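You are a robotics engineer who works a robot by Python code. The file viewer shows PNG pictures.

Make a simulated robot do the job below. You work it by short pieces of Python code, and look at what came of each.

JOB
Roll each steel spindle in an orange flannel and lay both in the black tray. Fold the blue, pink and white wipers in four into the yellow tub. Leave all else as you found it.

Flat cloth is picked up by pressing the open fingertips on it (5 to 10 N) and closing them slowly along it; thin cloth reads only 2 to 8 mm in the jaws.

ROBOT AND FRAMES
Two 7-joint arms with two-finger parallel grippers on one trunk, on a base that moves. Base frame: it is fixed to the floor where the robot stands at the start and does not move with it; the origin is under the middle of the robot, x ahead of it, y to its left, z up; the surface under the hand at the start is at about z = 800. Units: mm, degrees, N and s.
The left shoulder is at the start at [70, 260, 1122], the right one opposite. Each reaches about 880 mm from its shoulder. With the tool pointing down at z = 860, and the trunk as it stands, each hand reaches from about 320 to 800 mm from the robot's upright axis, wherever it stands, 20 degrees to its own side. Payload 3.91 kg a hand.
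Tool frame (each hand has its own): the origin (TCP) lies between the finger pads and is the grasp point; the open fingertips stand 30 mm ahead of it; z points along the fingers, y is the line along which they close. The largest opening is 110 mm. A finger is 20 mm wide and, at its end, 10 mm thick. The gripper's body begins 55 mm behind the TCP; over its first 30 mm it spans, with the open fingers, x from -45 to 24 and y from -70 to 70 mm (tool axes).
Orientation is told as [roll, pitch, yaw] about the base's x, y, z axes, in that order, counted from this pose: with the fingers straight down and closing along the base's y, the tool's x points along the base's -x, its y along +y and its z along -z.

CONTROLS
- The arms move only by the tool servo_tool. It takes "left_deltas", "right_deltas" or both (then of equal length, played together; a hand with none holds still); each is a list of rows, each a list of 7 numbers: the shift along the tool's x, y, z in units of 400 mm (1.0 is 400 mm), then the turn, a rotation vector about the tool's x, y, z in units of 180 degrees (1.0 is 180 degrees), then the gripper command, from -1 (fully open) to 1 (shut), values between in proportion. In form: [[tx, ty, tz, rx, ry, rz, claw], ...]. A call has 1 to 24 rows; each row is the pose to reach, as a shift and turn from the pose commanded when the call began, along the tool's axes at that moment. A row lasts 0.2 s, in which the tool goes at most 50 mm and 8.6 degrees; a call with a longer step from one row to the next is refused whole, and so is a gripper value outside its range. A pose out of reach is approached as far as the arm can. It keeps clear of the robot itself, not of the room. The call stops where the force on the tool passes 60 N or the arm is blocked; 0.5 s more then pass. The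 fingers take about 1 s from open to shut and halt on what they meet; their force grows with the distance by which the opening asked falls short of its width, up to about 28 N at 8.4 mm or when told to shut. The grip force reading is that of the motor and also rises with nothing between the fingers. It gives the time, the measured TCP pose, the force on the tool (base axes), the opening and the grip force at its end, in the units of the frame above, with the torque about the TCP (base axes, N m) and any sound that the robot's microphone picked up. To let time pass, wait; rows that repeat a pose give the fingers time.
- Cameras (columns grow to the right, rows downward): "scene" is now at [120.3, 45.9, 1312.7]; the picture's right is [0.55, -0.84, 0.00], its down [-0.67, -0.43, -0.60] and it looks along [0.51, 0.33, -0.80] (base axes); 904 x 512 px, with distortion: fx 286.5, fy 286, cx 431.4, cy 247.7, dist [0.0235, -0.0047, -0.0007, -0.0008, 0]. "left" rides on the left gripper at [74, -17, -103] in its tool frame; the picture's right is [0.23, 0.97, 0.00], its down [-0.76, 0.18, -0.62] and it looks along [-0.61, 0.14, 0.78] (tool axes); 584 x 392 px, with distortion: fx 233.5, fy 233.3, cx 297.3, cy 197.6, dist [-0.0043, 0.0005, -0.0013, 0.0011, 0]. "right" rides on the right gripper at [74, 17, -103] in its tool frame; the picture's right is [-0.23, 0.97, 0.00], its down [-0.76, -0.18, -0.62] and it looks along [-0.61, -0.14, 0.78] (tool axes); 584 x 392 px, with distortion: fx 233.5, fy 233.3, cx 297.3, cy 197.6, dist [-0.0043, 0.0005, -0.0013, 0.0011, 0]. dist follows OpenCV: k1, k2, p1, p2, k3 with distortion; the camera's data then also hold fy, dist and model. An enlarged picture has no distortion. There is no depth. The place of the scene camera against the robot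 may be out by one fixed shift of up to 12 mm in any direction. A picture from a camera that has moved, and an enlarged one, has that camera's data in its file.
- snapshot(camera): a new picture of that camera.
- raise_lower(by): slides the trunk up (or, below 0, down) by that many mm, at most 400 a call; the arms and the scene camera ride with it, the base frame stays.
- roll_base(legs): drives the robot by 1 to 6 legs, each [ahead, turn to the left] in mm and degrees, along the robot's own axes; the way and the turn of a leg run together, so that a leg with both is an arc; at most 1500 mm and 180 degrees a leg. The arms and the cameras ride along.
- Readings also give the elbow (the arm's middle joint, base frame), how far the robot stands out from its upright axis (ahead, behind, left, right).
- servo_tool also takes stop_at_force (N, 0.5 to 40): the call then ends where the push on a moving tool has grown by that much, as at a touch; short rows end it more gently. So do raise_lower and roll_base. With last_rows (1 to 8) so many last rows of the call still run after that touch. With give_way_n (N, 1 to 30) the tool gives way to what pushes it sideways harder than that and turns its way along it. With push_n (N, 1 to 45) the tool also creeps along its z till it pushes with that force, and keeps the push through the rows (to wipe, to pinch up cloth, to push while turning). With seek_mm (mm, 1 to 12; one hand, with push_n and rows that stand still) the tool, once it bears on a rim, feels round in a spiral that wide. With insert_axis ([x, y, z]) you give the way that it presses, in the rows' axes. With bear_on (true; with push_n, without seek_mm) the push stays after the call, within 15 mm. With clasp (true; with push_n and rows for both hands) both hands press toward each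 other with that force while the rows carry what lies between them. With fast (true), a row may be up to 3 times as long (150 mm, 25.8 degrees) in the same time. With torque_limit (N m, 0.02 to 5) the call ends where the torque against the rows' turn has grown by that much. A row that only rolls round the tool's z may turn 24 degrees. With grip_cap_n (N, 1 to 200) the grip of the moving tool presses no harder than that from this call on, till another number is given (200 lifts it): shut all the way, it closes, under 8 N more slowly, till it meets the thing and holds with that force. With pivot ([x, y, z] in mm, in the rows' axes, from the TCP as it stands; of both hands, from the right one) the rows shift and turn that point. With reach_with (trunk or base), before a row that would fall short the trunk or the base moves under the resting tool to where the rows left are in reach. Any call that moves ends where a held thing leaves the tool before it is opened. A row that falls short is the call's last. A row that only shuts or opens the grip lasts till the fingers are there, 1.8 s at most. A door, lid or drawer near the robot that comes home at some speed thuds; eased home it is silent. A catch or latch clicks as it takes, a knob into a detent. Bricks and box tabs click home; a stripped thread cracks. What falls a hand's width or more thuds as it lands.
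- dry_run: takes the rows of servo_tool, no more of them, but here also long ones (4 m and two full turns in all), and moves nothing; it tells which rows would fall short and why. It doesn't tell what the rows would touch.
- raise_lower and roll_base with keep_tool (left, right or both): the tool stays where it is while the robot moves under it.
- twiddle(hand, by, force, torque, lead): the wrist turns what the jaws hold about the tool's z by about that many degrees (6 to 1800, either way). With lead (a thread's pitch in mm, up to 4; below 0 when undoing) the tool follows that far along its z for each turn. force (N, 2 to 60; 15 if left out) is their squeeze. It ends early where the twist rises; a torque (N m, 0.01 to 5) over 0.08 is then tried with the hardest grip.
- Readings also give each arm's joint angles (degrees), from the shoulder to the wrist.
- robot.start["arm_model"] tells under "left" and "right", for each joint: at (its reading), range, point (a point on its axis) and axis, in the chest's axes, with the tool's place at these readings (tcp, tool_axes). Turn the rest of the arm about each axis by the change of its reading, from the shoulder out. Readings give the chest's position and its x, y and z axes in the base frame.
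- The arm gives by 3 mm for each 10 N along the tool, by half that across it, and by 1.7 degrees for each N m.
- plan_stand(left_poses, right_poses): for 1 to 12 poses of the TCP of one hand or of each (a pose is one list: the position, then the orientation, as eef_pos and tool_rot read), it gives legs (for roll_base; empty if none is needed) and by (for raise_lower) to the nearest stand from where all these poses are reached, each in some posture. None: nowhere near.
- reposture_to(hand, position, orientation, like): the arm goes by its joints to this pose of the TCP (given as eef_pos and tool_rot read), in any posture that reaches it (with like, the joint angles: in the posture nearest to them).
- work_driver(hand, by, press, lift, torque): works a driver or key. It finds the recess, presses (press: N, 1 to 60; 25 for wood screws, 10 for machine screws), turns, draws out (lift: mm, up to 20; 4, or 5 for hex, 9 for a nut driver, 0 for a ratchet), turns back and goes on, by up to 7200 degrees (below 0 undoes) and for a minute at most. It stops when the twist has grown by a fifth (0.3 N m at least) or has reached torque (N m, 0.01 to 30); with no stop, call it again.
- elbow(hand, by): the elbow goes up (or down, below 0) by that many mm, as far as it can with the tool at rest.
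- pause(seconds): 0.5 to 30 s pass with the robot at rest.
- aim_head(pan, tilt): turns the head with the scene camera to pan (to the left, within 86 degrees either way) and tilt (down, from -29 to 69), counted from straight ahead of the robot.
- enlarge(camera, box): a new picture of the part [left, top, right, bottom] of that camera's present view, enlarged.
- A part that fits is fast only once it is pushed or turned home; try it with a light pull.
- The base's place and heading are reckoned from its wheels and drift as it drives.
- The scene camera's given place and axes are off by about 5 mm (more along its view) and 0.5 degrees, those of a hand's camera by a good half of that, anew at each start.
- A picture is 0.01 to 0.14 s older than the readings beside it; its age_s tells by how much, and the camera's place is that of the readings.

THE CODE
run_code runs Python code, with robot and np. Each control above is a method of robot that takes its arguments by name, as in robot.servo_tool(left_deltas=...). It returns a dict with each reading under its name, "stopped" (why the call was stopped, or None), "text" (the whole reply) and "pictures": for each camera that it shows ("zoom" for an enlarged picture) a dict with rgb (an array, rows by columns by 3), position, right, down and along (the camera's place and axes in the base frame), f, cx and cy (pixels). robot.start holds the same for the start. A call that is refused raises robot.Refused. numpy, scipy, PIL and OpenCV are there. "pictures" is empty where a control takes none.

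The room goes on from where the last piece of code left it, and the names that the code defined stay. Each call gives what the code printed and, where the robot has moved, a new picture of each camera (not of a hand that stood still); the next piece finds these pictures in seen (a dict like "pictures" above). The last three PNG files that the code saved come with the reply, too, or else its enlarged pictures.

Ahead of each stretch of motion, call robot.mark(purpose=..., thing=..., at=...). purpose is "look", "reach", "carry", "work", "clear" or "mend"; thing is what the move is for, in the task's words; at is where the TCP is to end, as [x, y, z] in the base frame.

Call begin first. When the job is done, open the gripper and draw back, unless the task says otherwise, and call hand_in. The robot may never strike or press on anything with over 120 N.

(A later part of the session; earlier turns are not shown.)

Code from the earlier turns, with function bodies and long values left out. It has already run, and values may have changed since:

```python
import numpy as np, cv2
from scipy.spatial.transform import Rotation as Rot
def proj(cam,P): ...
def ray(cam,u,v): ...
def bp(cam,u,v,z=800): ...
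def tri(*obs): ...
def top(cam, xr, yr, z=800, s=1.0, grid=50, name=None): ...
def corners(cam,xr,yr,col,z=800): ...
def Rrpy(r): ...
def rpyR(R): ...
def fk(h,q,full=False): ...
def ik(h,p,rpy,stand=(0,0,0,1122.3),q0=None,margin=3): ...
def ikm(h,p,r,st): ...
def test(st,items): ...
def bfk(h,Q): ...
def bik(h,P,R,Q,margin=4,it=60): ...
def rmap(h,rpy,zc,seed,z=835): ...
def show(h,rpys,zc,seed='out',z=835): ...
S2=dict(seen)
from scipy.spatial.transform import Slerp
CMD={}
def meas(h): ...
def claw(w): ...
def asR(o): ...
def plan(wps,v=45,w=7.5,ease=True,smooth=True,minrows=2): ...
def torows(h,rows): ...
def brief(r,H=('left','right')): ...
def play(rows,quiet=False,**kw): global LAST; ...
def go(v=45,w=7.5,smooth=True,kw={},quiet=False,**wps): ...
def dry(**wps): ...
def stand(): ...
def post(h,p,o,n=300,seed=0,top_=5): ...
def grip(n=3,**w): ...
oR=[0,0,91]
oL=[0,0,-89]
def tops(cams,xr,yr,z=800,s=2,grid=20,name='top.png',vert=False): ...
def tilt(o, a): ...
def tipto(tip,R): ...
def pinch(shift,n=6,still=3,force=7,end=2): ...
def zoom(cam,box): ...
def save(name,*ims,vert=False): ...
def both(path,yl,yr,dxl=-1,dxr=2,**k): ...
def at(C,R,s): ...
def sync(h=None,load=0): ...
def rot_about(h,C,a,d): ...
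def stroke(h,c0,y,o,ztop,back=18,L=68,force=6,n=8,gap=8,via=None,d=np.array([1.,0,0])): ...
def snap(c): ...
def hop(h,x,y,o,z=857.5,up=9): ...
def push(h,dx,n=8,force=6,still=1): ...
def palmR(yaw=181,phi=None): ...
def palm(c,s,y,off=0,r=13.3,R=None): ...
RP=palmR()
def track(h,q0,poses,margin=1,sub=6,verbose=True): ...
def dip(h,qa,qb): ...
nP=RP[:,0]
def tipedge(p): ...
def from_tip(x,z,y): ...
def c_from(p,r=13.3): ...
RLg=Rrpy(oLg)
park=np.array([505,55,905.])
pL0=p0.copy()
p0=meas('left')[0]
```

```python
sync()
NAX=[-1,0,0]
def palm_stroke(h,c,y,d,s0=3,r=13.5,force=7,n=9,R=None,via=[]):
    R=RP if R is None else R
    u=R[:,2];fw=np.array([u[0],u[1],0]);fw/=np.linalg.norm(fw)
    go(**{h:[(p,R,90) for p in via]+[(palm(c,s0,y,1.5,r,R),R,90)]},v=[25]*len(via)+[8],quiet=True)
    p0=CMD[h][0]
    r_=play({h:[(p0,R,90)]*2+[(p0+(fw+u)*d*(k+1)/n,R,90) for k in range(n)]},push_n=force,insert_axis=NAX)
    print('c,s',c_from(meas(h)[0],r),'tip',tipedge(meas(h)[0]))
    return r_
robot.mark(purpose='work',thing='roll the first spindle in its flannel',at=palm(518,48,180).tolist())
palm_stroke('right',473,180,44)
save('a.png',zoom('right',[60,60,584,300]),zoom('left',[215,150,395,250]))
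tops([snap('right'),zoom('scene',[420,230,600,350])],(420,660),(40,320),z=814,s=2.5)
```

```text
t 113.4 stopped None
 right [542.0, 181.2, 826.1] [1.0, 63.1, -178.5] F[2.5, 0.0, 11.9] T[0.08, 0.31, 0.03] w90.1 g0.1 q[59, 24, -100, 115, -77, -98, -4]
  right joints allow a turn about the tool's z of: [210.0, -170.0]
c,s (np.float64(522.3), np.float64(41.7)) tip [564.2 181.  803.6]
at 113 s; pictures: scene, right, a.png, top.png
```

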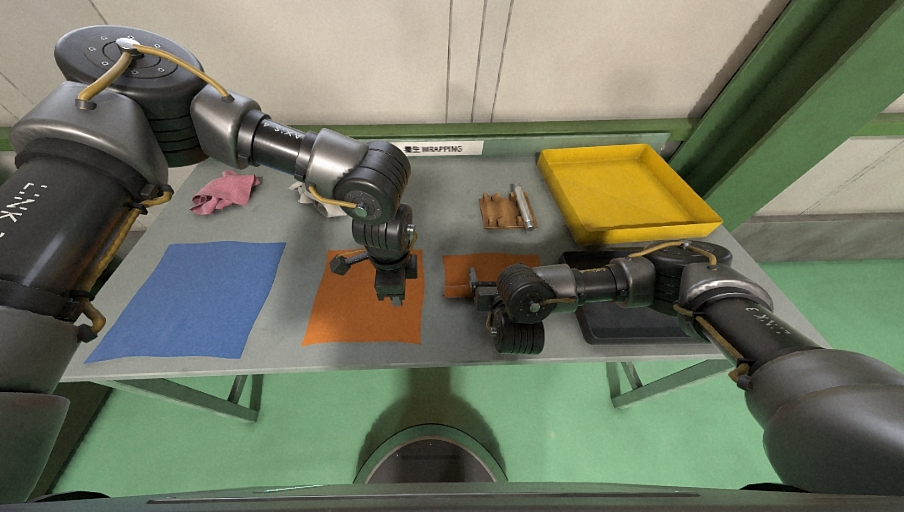

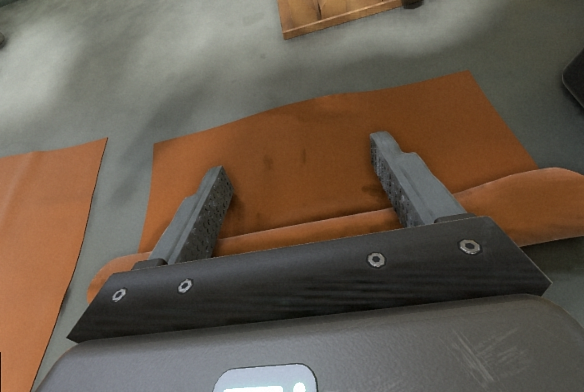

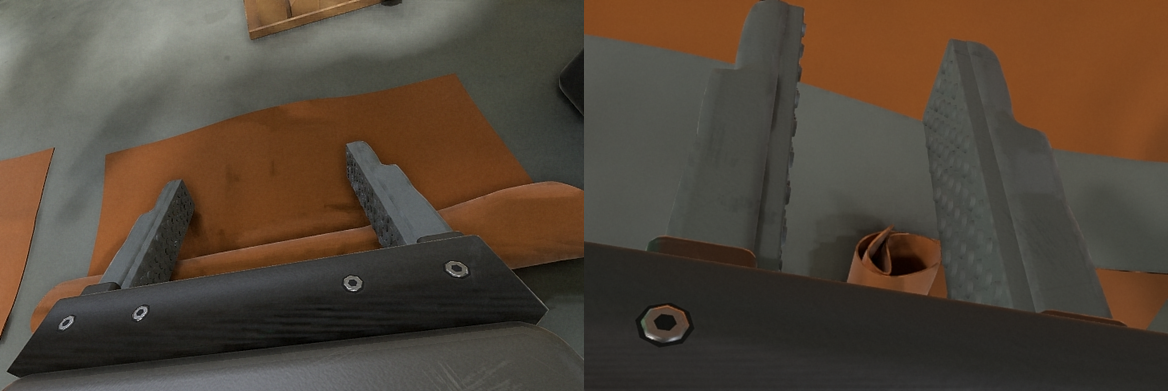

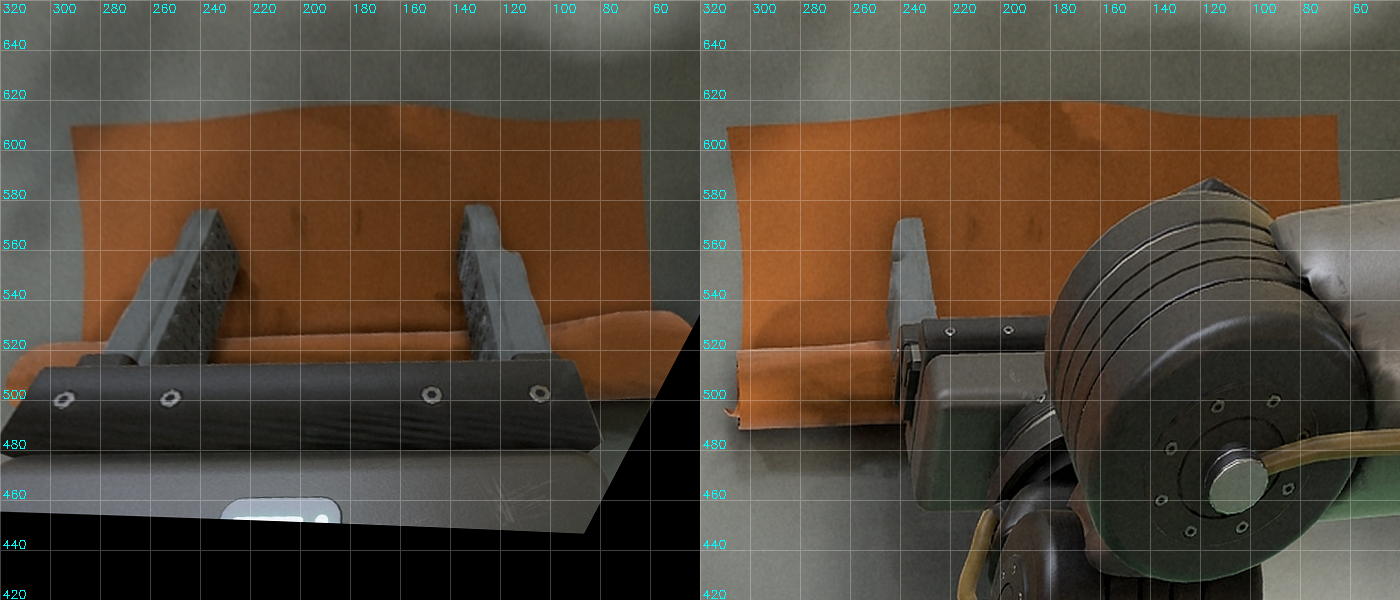

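```python
def lift_via(h,c,y,s0=3,r=14,R=None):
    R=RP if R is None else R
    return [meas(h)[0]+7*R[:,0],palm(c,s0+4,y,8,r,R)]
robot.mark(purpose='work',thing='roll the first spindle in its flannel',at=palm(552,44,180).tolist())
palm_stroke('right',512,180,42,r=14,via=lift_via('right',512,180))
c1=snap('right')
tops([c1,zoom('scene',[420,220,600,340])],(460,700),(40,320),z=814,s=2.5)
save('a.png',zoom('right',[60,60,584,300]),zoom('left',[255,150,435,250]))
```

```text
t 117.4 stopped None
 right [577.4, 181.1, 829.0] [1.8, 62.7, -178.0] F[1.9, 0.2, 10.6] T[0.13, 0.25, 0.04] w90.1 g0.1 q[72, 18, -115, 110, -76, -89, 9]
  right joints allow a turn about the tool's z of: [220.0, -180.0]
c,s (np.float64(561.3), np.float64(37.4)) tip [599.6 180.9 806.5]
at 117 s; pictures: scene, right, top.png, a.png
```

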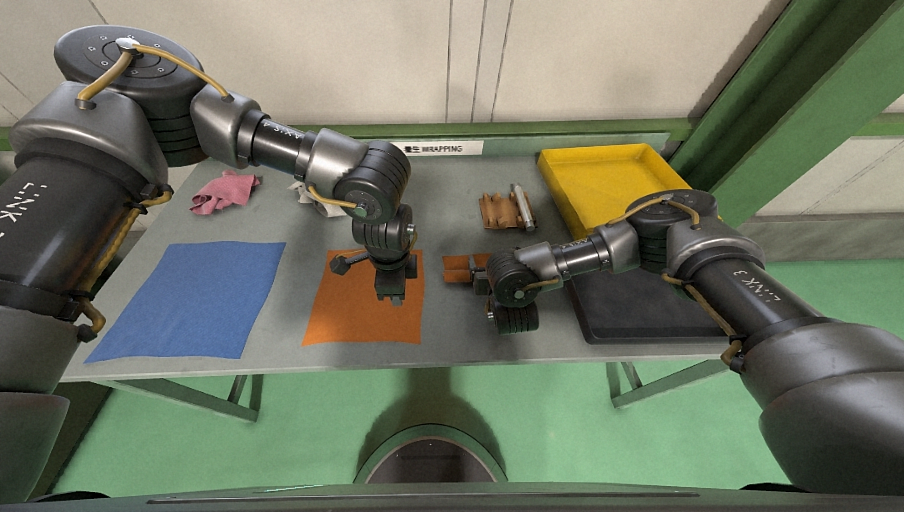

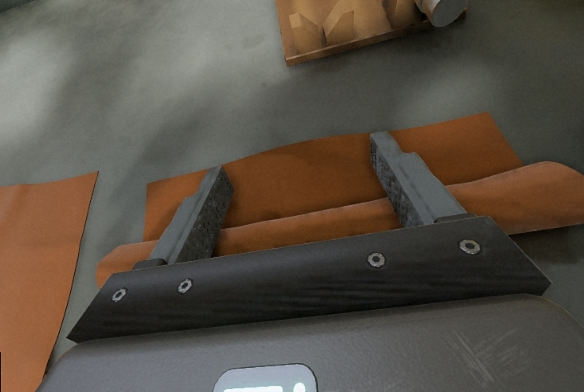

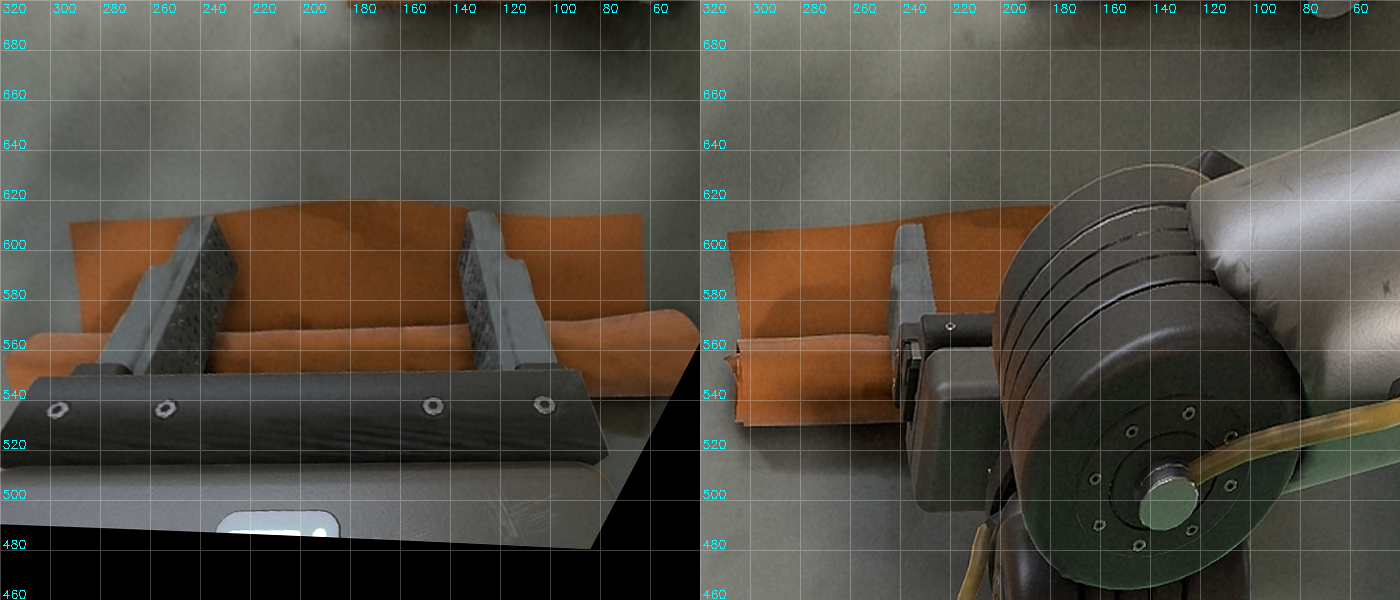

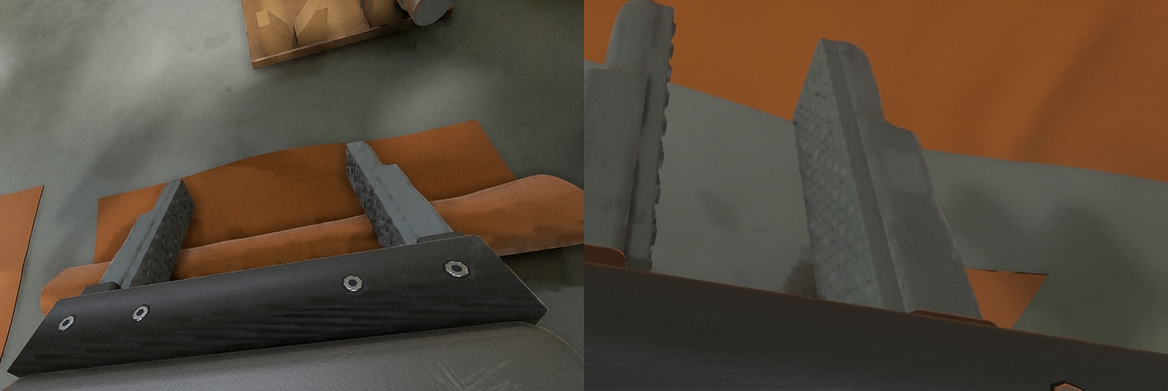

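```python
robot.mark(purpose='work',thing='roll the first spindle in its flannel',at=palm(590,42,180).tolist())
palm_stroke('right',553,180,39,r=14.3,n=8,via=lift_via('right',553,180))
c1=snap('right')
robot.mark(purpose='work',thing='roll the first spindle in its flannel',at=palm(628,42,180).tolist())
palm_stroke('right',591,180,38,r=14.5,n=8,via=lift_via('right',591,180))
c2=snap('right')
tops([c1,c2,zoom('scene',[420,200,600,320])],(520,730),(40,320),z=814,s=2)
```

```text
t 121.3 stopped None
 right [611.2, 179.5, 830.4] [1.7, 63.0, -178.1] F[0.2, 1.0, 10.4] T[0.08, 0.2, 0.05] w90.1 g0.0 q[86, 7, -139, 106, -58, -78, 16]
  right joints allow a turn about the tool's z of: [360.0, -210.0]
c,s (np.float64(596.6), np.float64(35.6)) tip [633.4 179.3 807.9]
t 125.1 stopped None
 right [649.0, 181.0, 830.8] [1.9, 63.0, -178.0] F[3.2, 1.8, 13.5] T[0.21, 0.29, -0.03] w90.1 g0.1 q[91, 5, -147, 101, -38, -71, 4]
  right joints allow a turn about the tool's z of: [360.0, -170.0]
c,s (np.float64(634.4), np.float64(35.5)) tip [671.2 180.8 808.3]
at 125 s; pictures: scene, right, top.png
```

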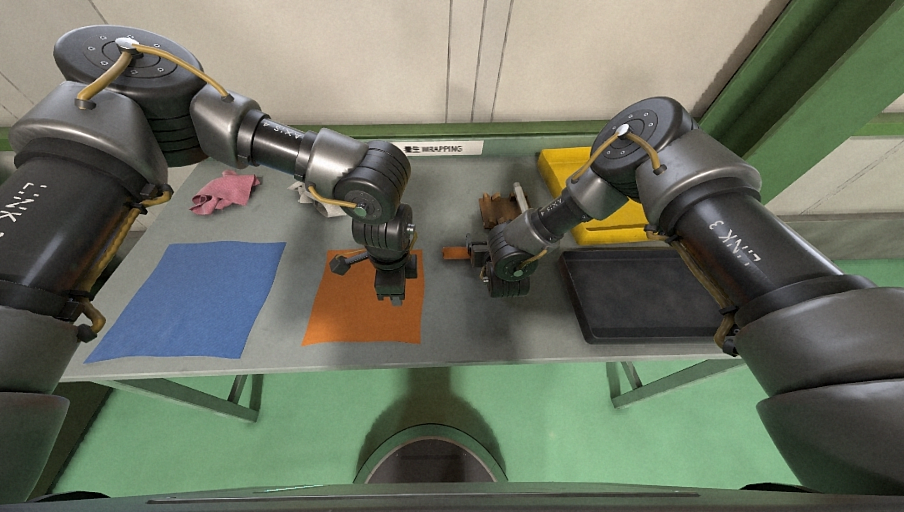

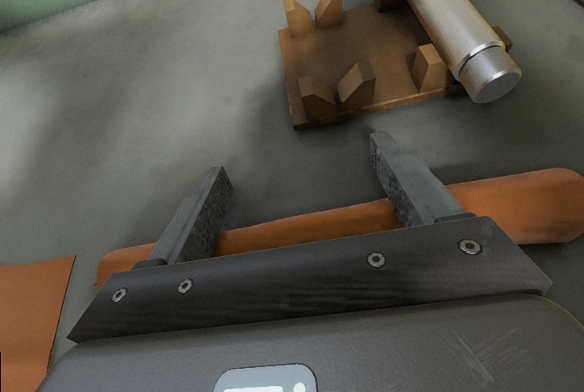

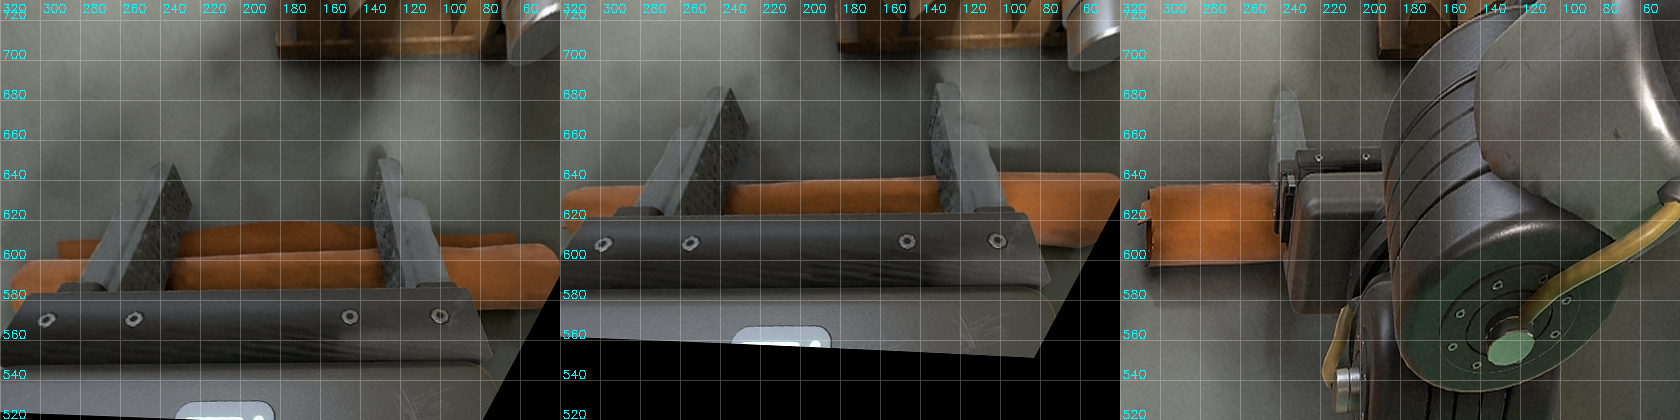

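```python
sync()
m=meas('right')[0]
oT=[0,0,92]
sl=Slerp([0,1],Rot.from_matrix([RP,Rrpy(oT)]))
Wr=[(m+10*nP,RP,90),([640,180,868],sl(0.15).as_matrix(),85),([630,178,885],sl(0.6).as_matrix(),65),([624,176,872],oT,52)]
dry(right=Wr+[(at([624,176,815],oT,10),oT,52),([624,176,900],oT,0),([555,-155,900],[0,0,90.5],0),([555,-155,836],[0,0,90.5],0)])
top(S2['scene'],(380,680),(-360,40),z=836,s=2,grid=20,name='a.png');top(S2['right'],(380,680),(-360,40),z=836,s=2,grid=20,name='b.png');
```

```text
every row is in reach
at 125 s; pictures: scene, a.png, b.png
```

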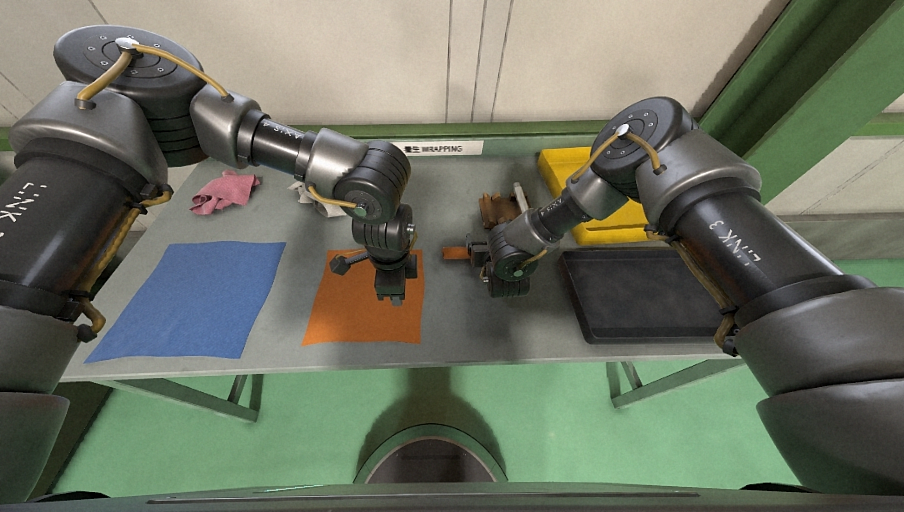

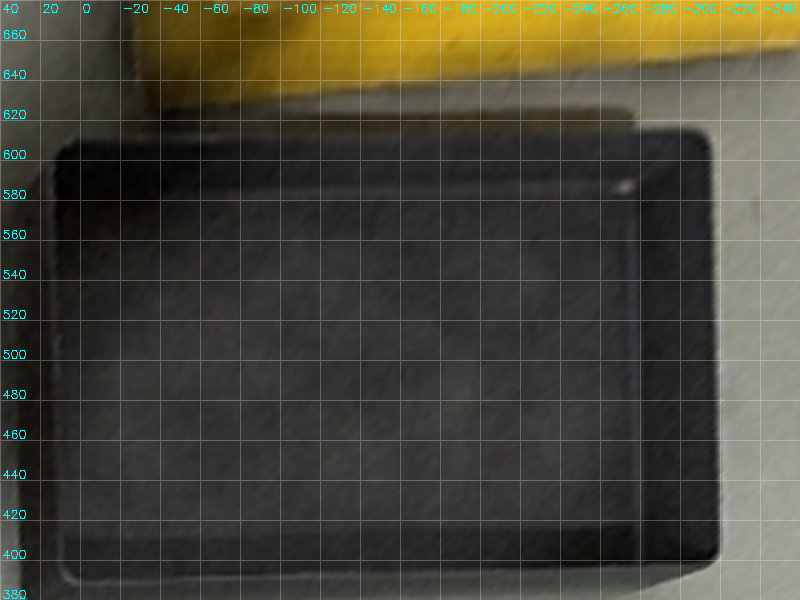

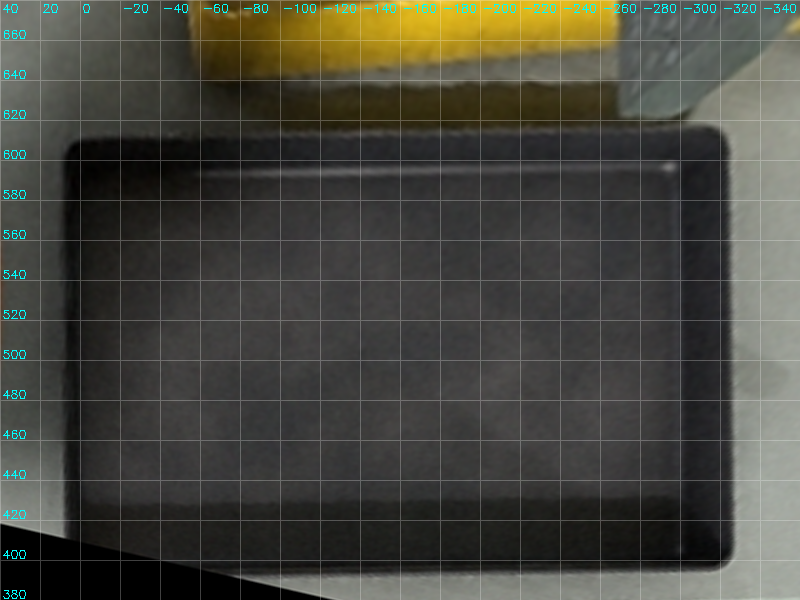

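```python
def lowest(rows):
    return [(round(min((p+R@np.array([x,y,30]))[2] for x in(-10,10) for y in (-g/2-10,g/2+10))),round((p+30*R[:,2])[0])) for p,R,g in rows]
Wr=[(m+12*nP+[0,0,4],RP,90),([640,180,876],sl(0.12).as_matrix(),80),([630,178,888],sl(0.6).as_matrix(),60),([624,176,874],oT,52)]
rows=plan({'right':Wr},v=[10,25,25,25]);print(lowest(rows['right']))
robot.mark(purpose='reach',thing='first rolled spindle',at=at([624,176,815],oT,10).tolist())
play(rows)
tops([snap('right'),zoom('scene',[420,200,600,320])],(540,730),(30,320),z=815,s=2.5)
```

```text
[(809, 679), (819, 681), (835, 675), (847, 665), (848, 661), (848, 657), (848, 654), (848, 651), (848, 648), (849, 645), (849, 641), (849, 638), (848, 635), (847, 631), (846, 628), (845, 625), (844, 624)]
t 128.9 stopped None
 right [623.0, 175.5, 871.5] [0.0, 0.6, 92.1] F[-0.3, -0.4, -0.3] T[0.05, -0.05, 0.0] w52.2 g0.0 q[93, 15, -112, 79, -70, 6, 62]
  right joints allow a turn about the tool's z of: [110.0, -250.0]
at 129 s; pictures: scene, right, top.png
```

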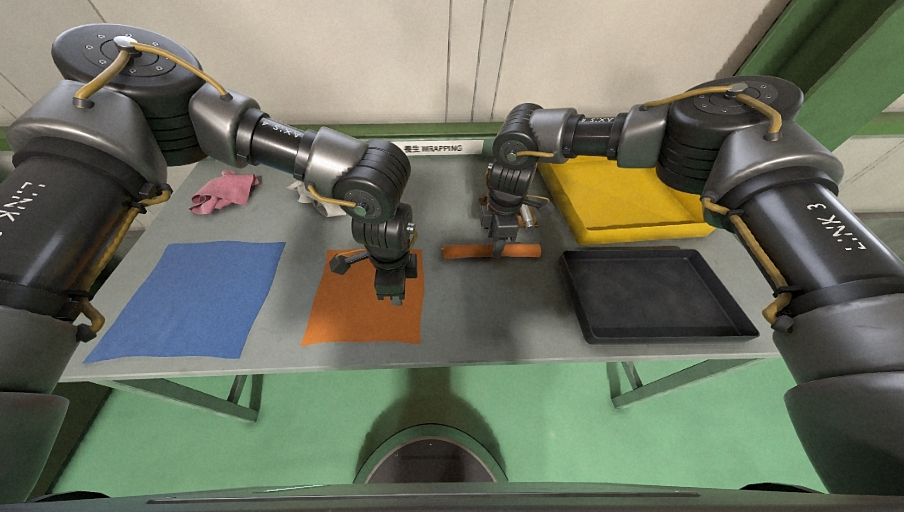

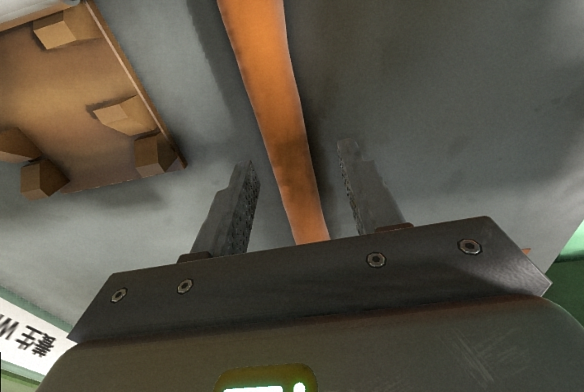

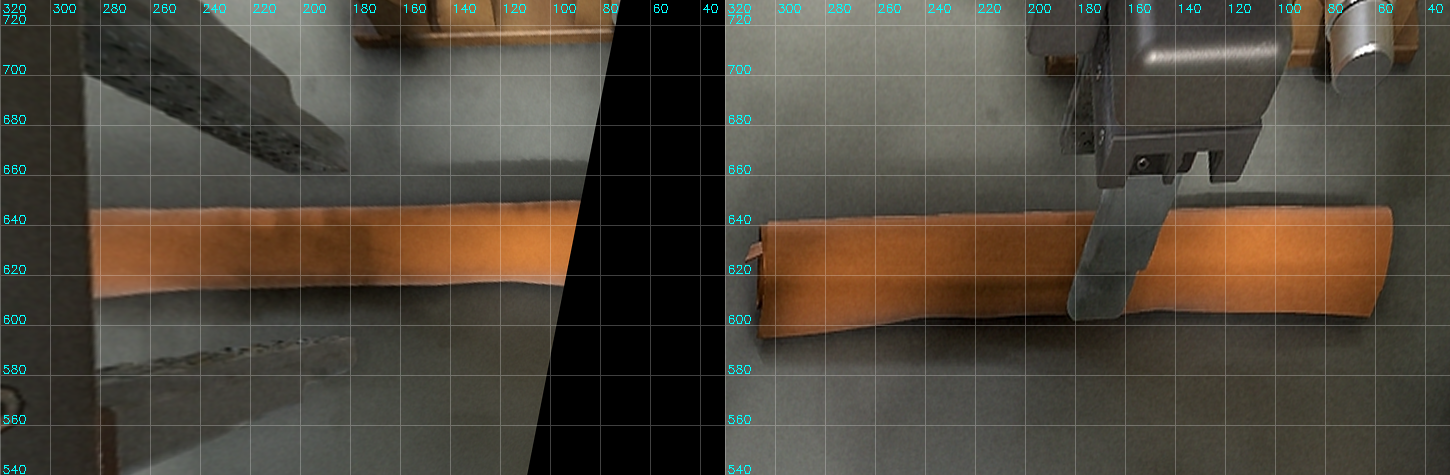

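```python
sync()
oT=[0,0,91.3]
robot.mark(purpose='reach',thing='first rolled spindle',at=[631,176,833.5])
go(right=[([631,176,855],oT,52),([631,176,833.5],oT,52)],v=10,quiet=True)
r=grip(4,right=0)
if 25<r['right_gripper_width']<36:
    robot.mark(purpose='carry',thing='first rolled spindle to the black tray',at=[552,-160,836])
    r=go(right=[([631,174,870],oT,0),([615,110,905],oT,0),([565,-110,905],oT,0),([556,-160,872],oT,0)],v=[15,30,40,25])
save('a.png',zoom('right',[130,0,430,230]));save('b.png',zoom('scene',[560,210,780,360]))
```

```text
t 131.6 stopped None
 right [631.0, 175.7, 833.0] [-0.1, -0.1, 91.1] F[-0.2, -0.2, 1.0] T[0.07, -0.03, 0.0] w27.4 g27.2 q[88, 14, -113, 73, -67, 5, 60]
  right joints allow a turn about the tool's z of: [120.0, -250.0]
t 135.5 stopped None
 right [555.6, -160.2, 871.0] [0.0, 0.0, 91.1] F[0.5, -0.2, -6.1] T[0.01, 0.06, 0.0] w27.4 g27.7 q[99, 56, -123, 86, -65, 7, 30]
  right joints allow a turn about the tool's z of: [150.0, -210.0]
at 135 s; pictures: scene, right, a.png, b.png
```

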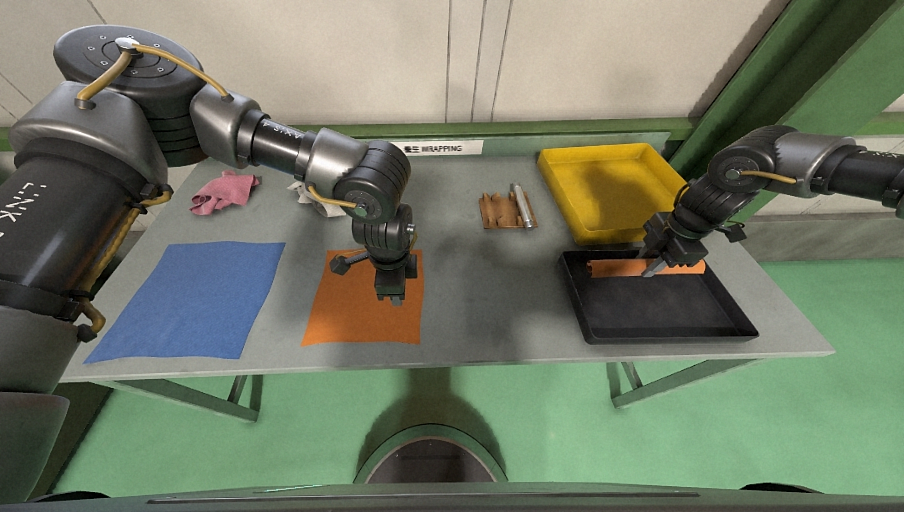

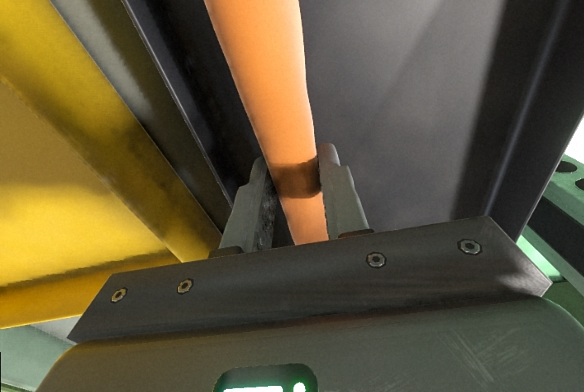

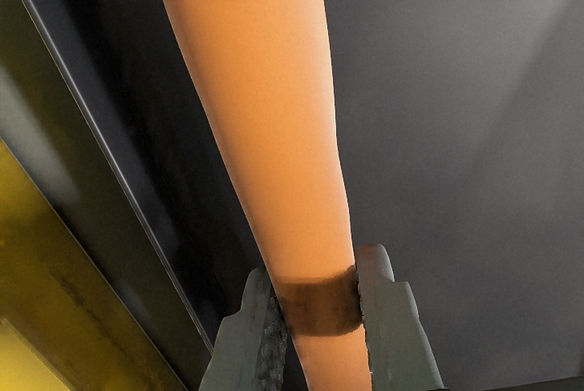

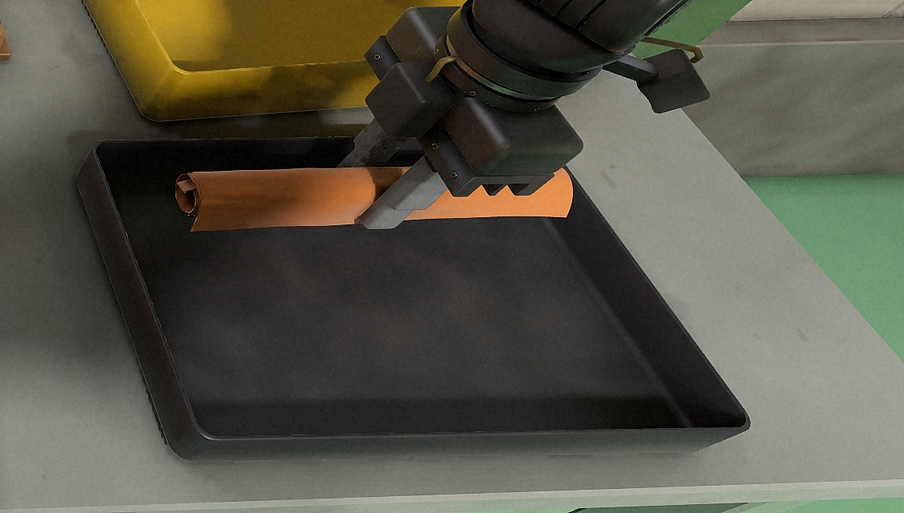

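```python
robot.mark(purpose='carry',thing='first rolled spindle to the black tray',at=[550,-160,836])
go(right=[([556,-160,845],oT,0)],v=12,quiet=True)
r=go(right=[([550,-160,837],oT,0),([549,-160,830],oT,0)],v=3.5,kw=dict(stop_at_force=7))
print(CMD['right'][0])
```

```text
t 138.3 stopped stopped in row 6 (right hand): the force on the tool changed by as much as was asked; the commanded pose now lies on the row's line, as far along as the tool got
 right [548.8, -159.6, 837.3] [0.1, -0.1, 91.1] F[0.3, 0.1, -4.6] T[0.02, 0.05, 0.0] w27.4 g27.6 q[95, 56, -122, 86, -62, 5, 30]
  right joints allow a turn about the tool's z of: [150.0, -210.0] | stopped in row 6 (right hand): the force on the tool changed by as much as was asked; the commanded pose now lies on the row's line, as far along as the tool got
[ 548.8 -159.6  838.7]
at 138 s; pictures: scene, right
```

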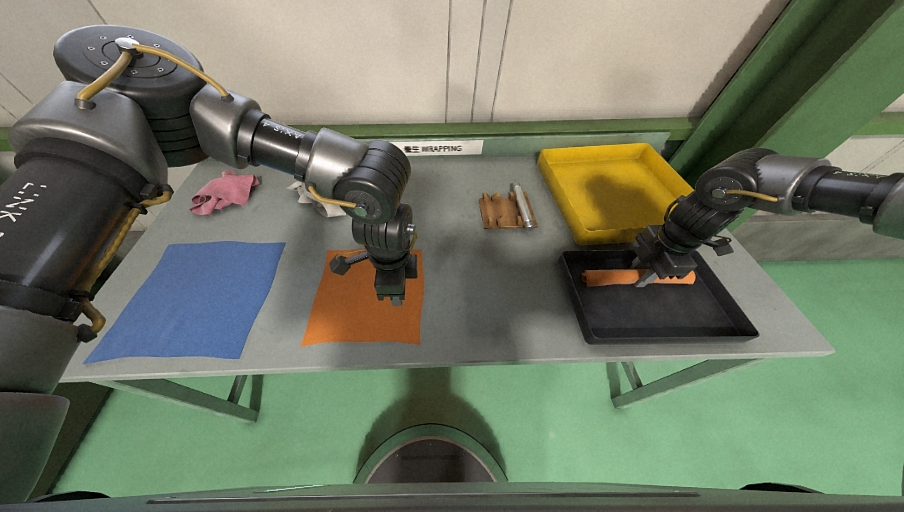

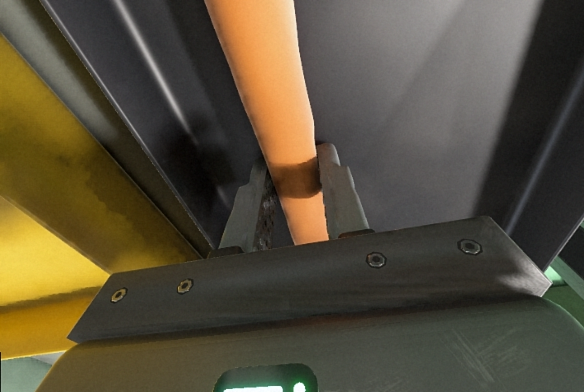

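```python
p0=meas('right')[0];RT=Rrpy(oT)
robot.mark(purpose='clear',thing='first rolled spindle',at=[549,-160,880])
play({'right':[(p0+[0,0,dz],RT,g) for dz,g in [(-0.3,26),(-0.8,29),(-0.8,33),(0,38),(4,42)]]},quiet=True)
oG=[0,-25,2];RG=Rrpy(oG);cB=np.array([785,66.5,828.5]);gB=cB-23.5*RG[:,2]
oP=[0,-25,91];cP=np.array([495,481,813.5]);gP=cP-23.5*Rrpy(oP)[:,2]
Wr=[(p0+[0,0,45],oT,46),([640,-60,935],[0,-12,50],52),(gB-70*RG[:,2],oG,52)]
Wl=[([460,430,898],oL,26),([430,560,890],oL,24),([414,600,880],oL,22)]
dry(right=Wr+[(gB,oG,52),(gB+[0,0,60],oG,0),(gP+[0,0,50],oP,0),(gP,oP,0)],left=Wl+[Wl[-1]]*4)
robot.mark(purpose='reach',thing='second steel spindle',at=gB.tolist())
go(right=Wr,left=Wl,v=[16,40,35])
top(snap('right'),(660,920),(0,220),z=828.5,s=3,grid=20,name='sp.png');save('b.png',zoom('scene',[560,210,780,360]))
```

```text
every row is in reach
t 144.5 stopped None
 right [744.9, 65.5, 911.3] [0.2, -25.1, 1.9] F[-0.2, -0.5, 0.5] T[0.06, 0.01, 0.03] w51.4 g0.0 q[89, 30, -101, 73, -60, -14, 130]
 left [413.9, 599.7, 880.4] [0.1, -0.2, -88.9] F[-0.4, -0.2, 0.0] T[0.01, -0.05, -0.01] w22.1 g0.0 q[100, 39, -122, 134, -66, -12, 90]
  left joints allow a turn about the tool's z of: [260.0, -80.0] | right joints allow a turn about the tool's z of: [50.0, -320.0]
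at 145 s; pictures: scene, right, left, sp.png, b.png
```

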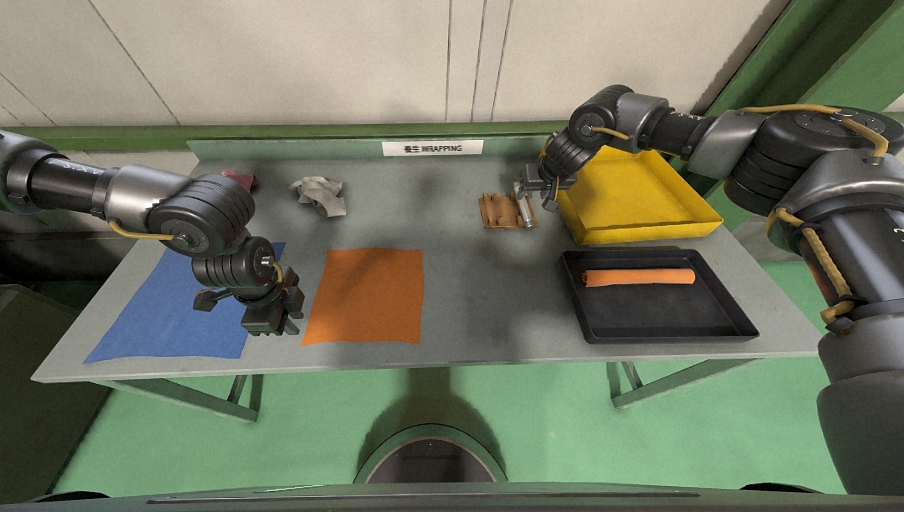

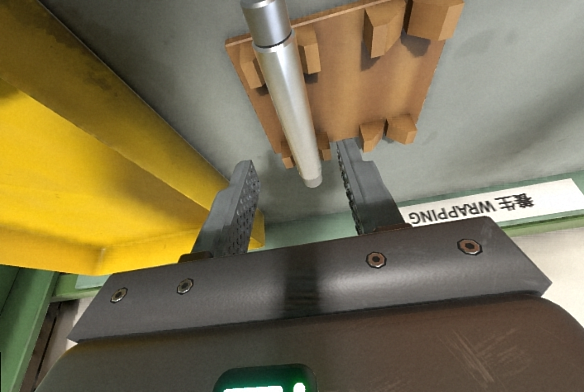

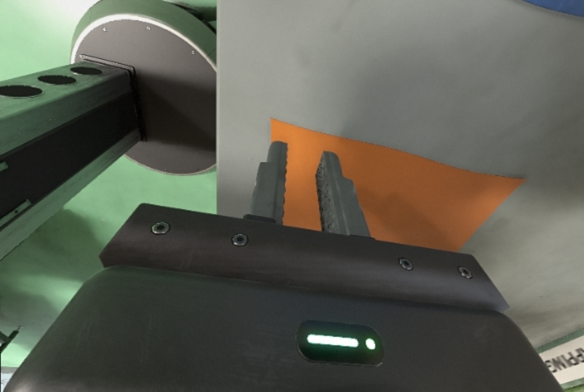

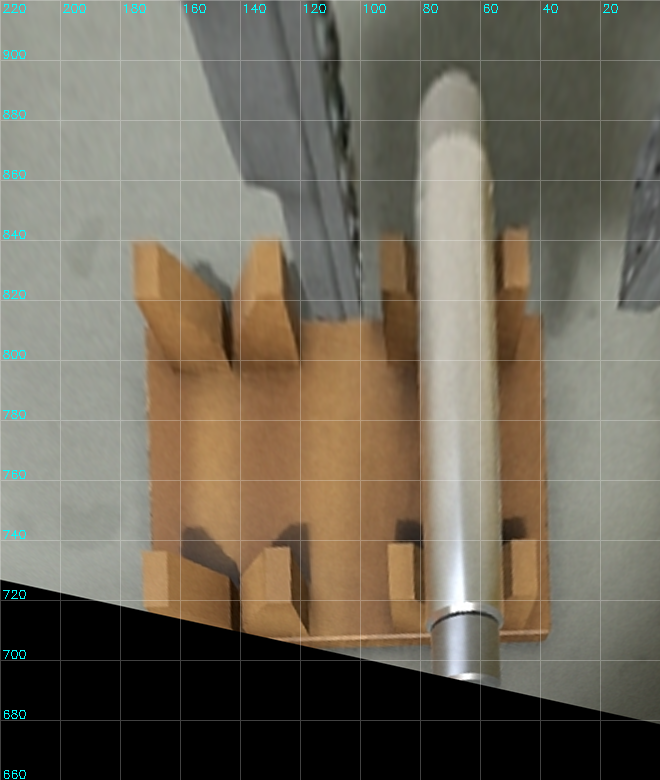

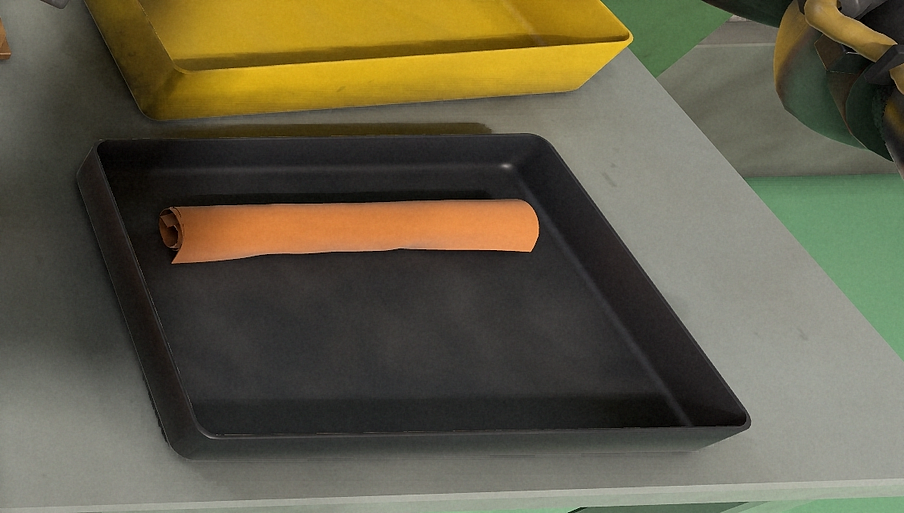

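```python
sync()
robot.mark(purpose='reach',thing='second steel spindle',at=gB.tolist())
go(right=[(gB,oG,50)],v=18,quiet=True)
r=grip(3,right=0)
if 20<r['right_gripper_width']<28:
    cP=np.array([492,481,812.5]);gP=cP-23.5*Rrpy(oP)[:,2]
    robot.mark(purpose='carry',thing='second steel spindle',at=gP.tolist())
    go(right=[(gB+[0,0,45],oG,0),(gB+[-70,60,72],[0,-25,20],0),(gP+[8,-15,42],oP,0),(gP+[0,0,8],oP,0)],v=[22,38,45,15],quiet=True)
    r=go(right=[(gP+[0,0,-4],oP,0)],v=3,kw=dict(stop_at_force=6))
```

```text
t 147.4 stopped None
 right [775.0, 66.5, 850.3] [0.2, -25.1, 2.1] F[-0.6, 2.1, 0.3] T[0.04, -0.03, -0.01] w24.6 g28.2 q[83, 24, -102, 57, -52, -11, 121]
  right joints allow a turn about the tool's z of: [320.0, -320.0]
t 153.7 stopped stopped in row 5 (right hand): the force on the tool changed by as much as was asked; the commanded pose now lies on the row's line, as far along as the tool got
 right [491.4, 469.9, 832.3] [0.1, -24.8, 91.2] F[-0.6, -0.2, -4.7] T[0.04, -0.04, 0.0] w24.6 g28.8 q[81, -4, -106, 85, -49, -6, 86]
  right joints allow a turn about the tool's z of: [110.0, -280.0] | stopped in row 5 (right hand): the force on the tool changed by as much as was asked; the commanded pose now lies on the row's line, as far along as the tool got
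at 154 s; pictures: scene, right
```

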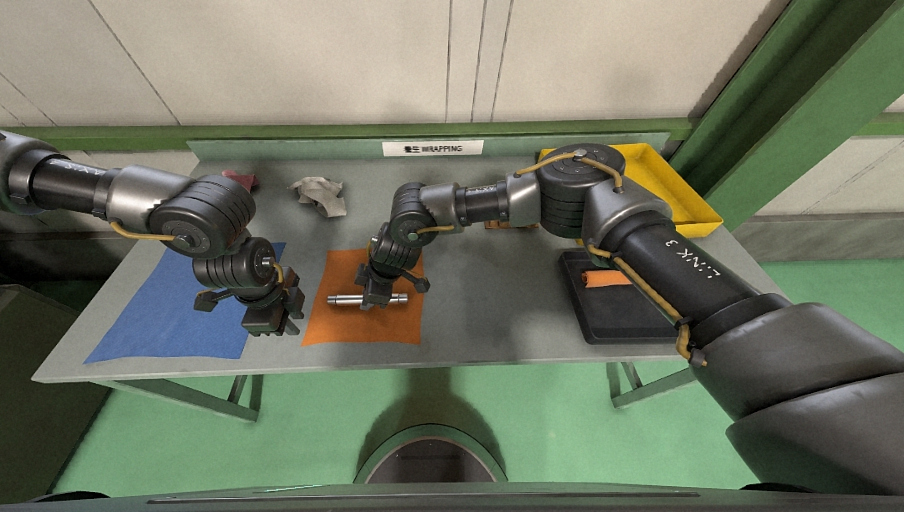

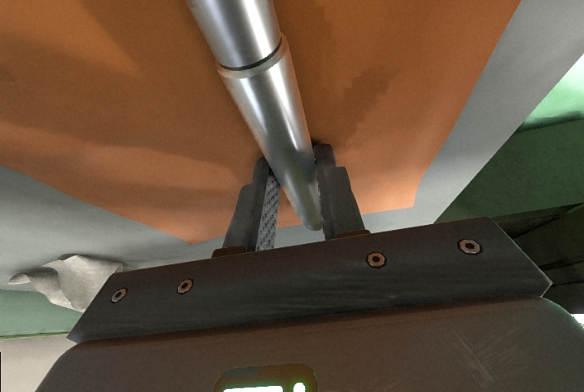

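```python
p0=meas('right')[0];RT=Rrpy(oP)
robot.mark(purpose='clear',thing='second steel spindle',at=[414,407,868])
play({'right':[(p0+[0,0,dz],RT,g) for dz,g in [(0.3,24),(0,29),(0.5,36),(2,42)]]},quiet=True)
robot.mark(purpose='reach',thing='near edge of the second orange flannel',at=[414,407,831])
go(right=[(p0+[0,-10,32],RT,42),([414,407,866],oR,22)],left=[([414,590,878],oL,22),([412,555,866],oL,22)],v=[18,30])
tops([snap('left'),snap('right')],(370,680),(330,630),z=800,s=2.4)
path=[((412,801),0),((426,822),0),((446,846),3),((478,859),8),((505,848),10),((516,817),5)]
dry(left=[(tipto([x-1,554,z],tilt(oL,a)),tilt(oL,a),0) for (x,z),a in path],right=[(tipto([x+1,408,z],tilt(oR,a)),tilt(oR,a),0) for (x,z),a in path])
```

```text
t 157.3 stopped None
 right [413.1, 407.3, 864.4] [0.0, 0.0, 90.9] F[-0.1, 0.1, 0.3] T[-0.02, -0.01, 0.01] w21.8 g0.0 q[91, -14, -108, 98, -71, -2, 111]
 left [411.8, 555.8, 865.8] [0.1, -0.2, -88.9] F[-0.4, -0.1, 0.2] T[0.0, -0.05, -0.01] w22.1 g0.0 q[96, 31, -120, 132, -66, -14, 98]
  left joints allow a turn about the tool's z of: [270.0, -70.0] | right joints allow a turn about the tool's z of: [60.0, -200.0]
every row is in reach
at 157 s; pictures: scene, right, left, top.png
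```

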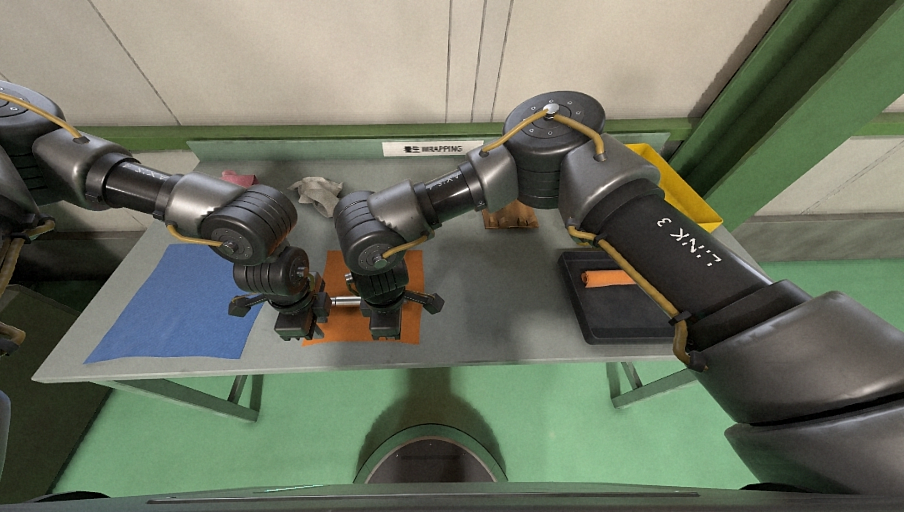

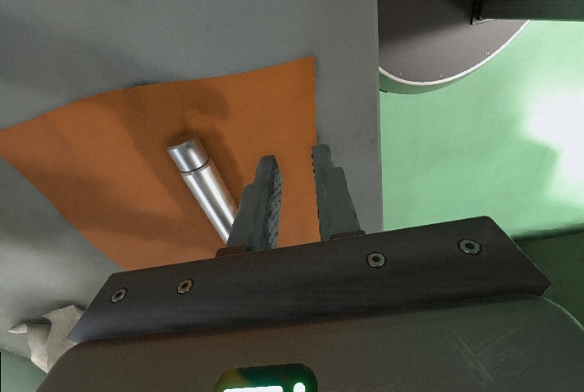

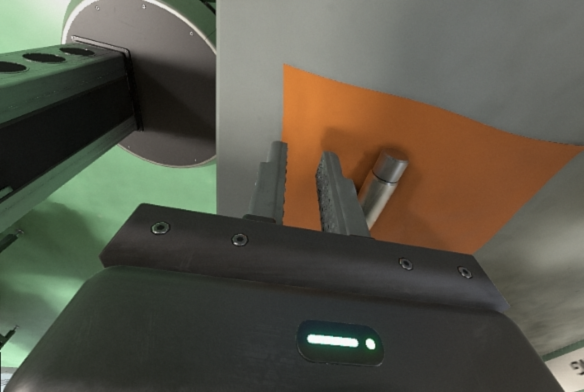

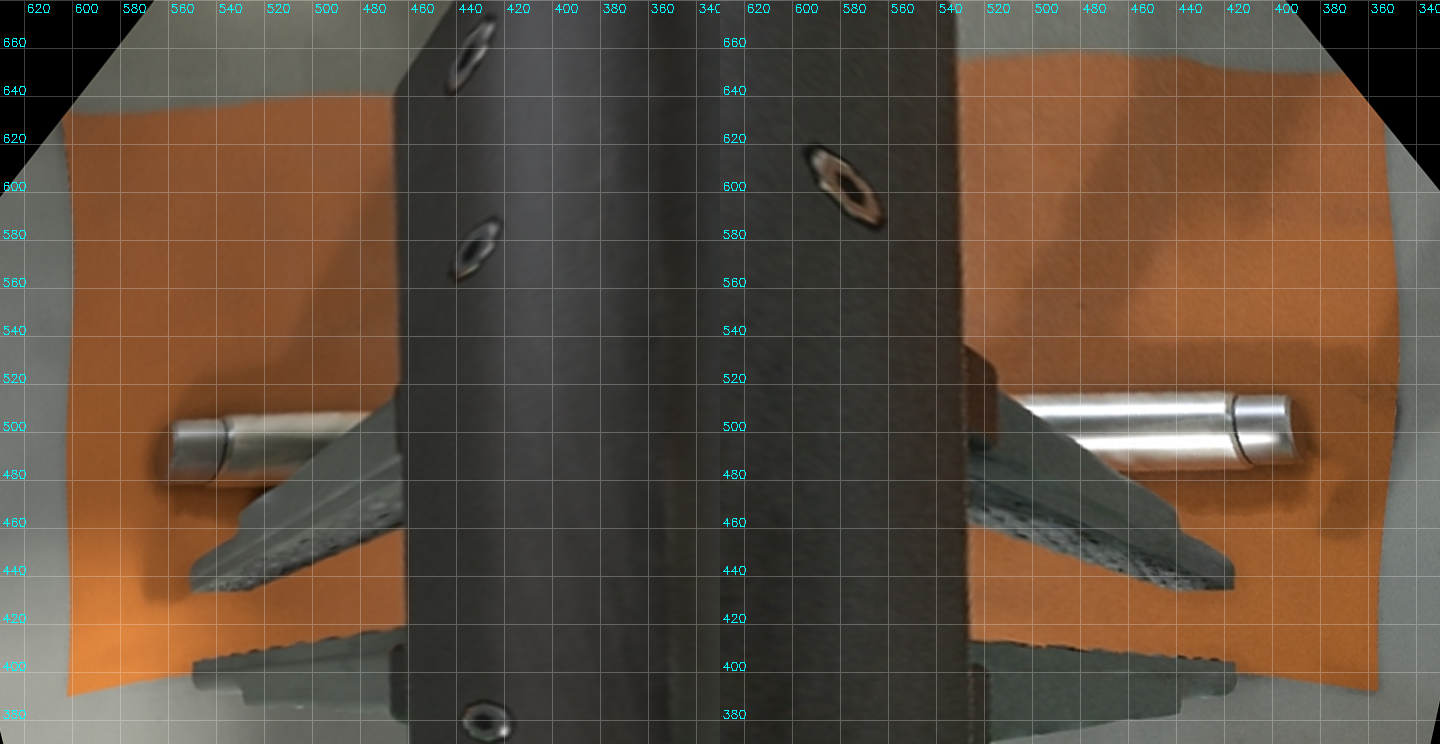

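```python
sync()
robot.mark(purpose='reach',thing='near edge of the second orange flannel',at=[415,554,831])
go(left=[([414,554,834],oL,22)],right=[([415.5,408,834],oR,22)],v=14,quiet=True)
robot.mark(purpose='work',thing='pinch the edge of the second orange flannel',at=[422,554,831])
r=pinch({'left':[8,0,0],'right':[8,0,0]},n=5,still=2,end=2)
a=zoom('left',[240,40,440,200]);b=zoom('right',[150,40,350,200]);save('a.png',a,b)
```

```text
t 160.7 stopped None
 left [421.3, 553.2, 830.5] [0.0, 0.1, -89.1] F[-1.5, 0.2, 6.1] T[-0.01, 0.02, -0.02] w1.3 g27.6 q[91, 30, -121, 126, -64, -16, 92]
 right [422.9, 408.5, 831.0] [0.1, -0.3, 91.0] F[-1.4, -0.5, 6.2] T[0.13, 0.0, 0.0] w1.8 g28.1 q[87, -14, -111, 93, -69, -4, 106]
  left joints allow a turn about the tool's z of: [260.0, -80.0] | right joints allow a turn about the tool's z of: [70.0, -290.0]
at 161 s; pictures: scene, right, left, a.png
```

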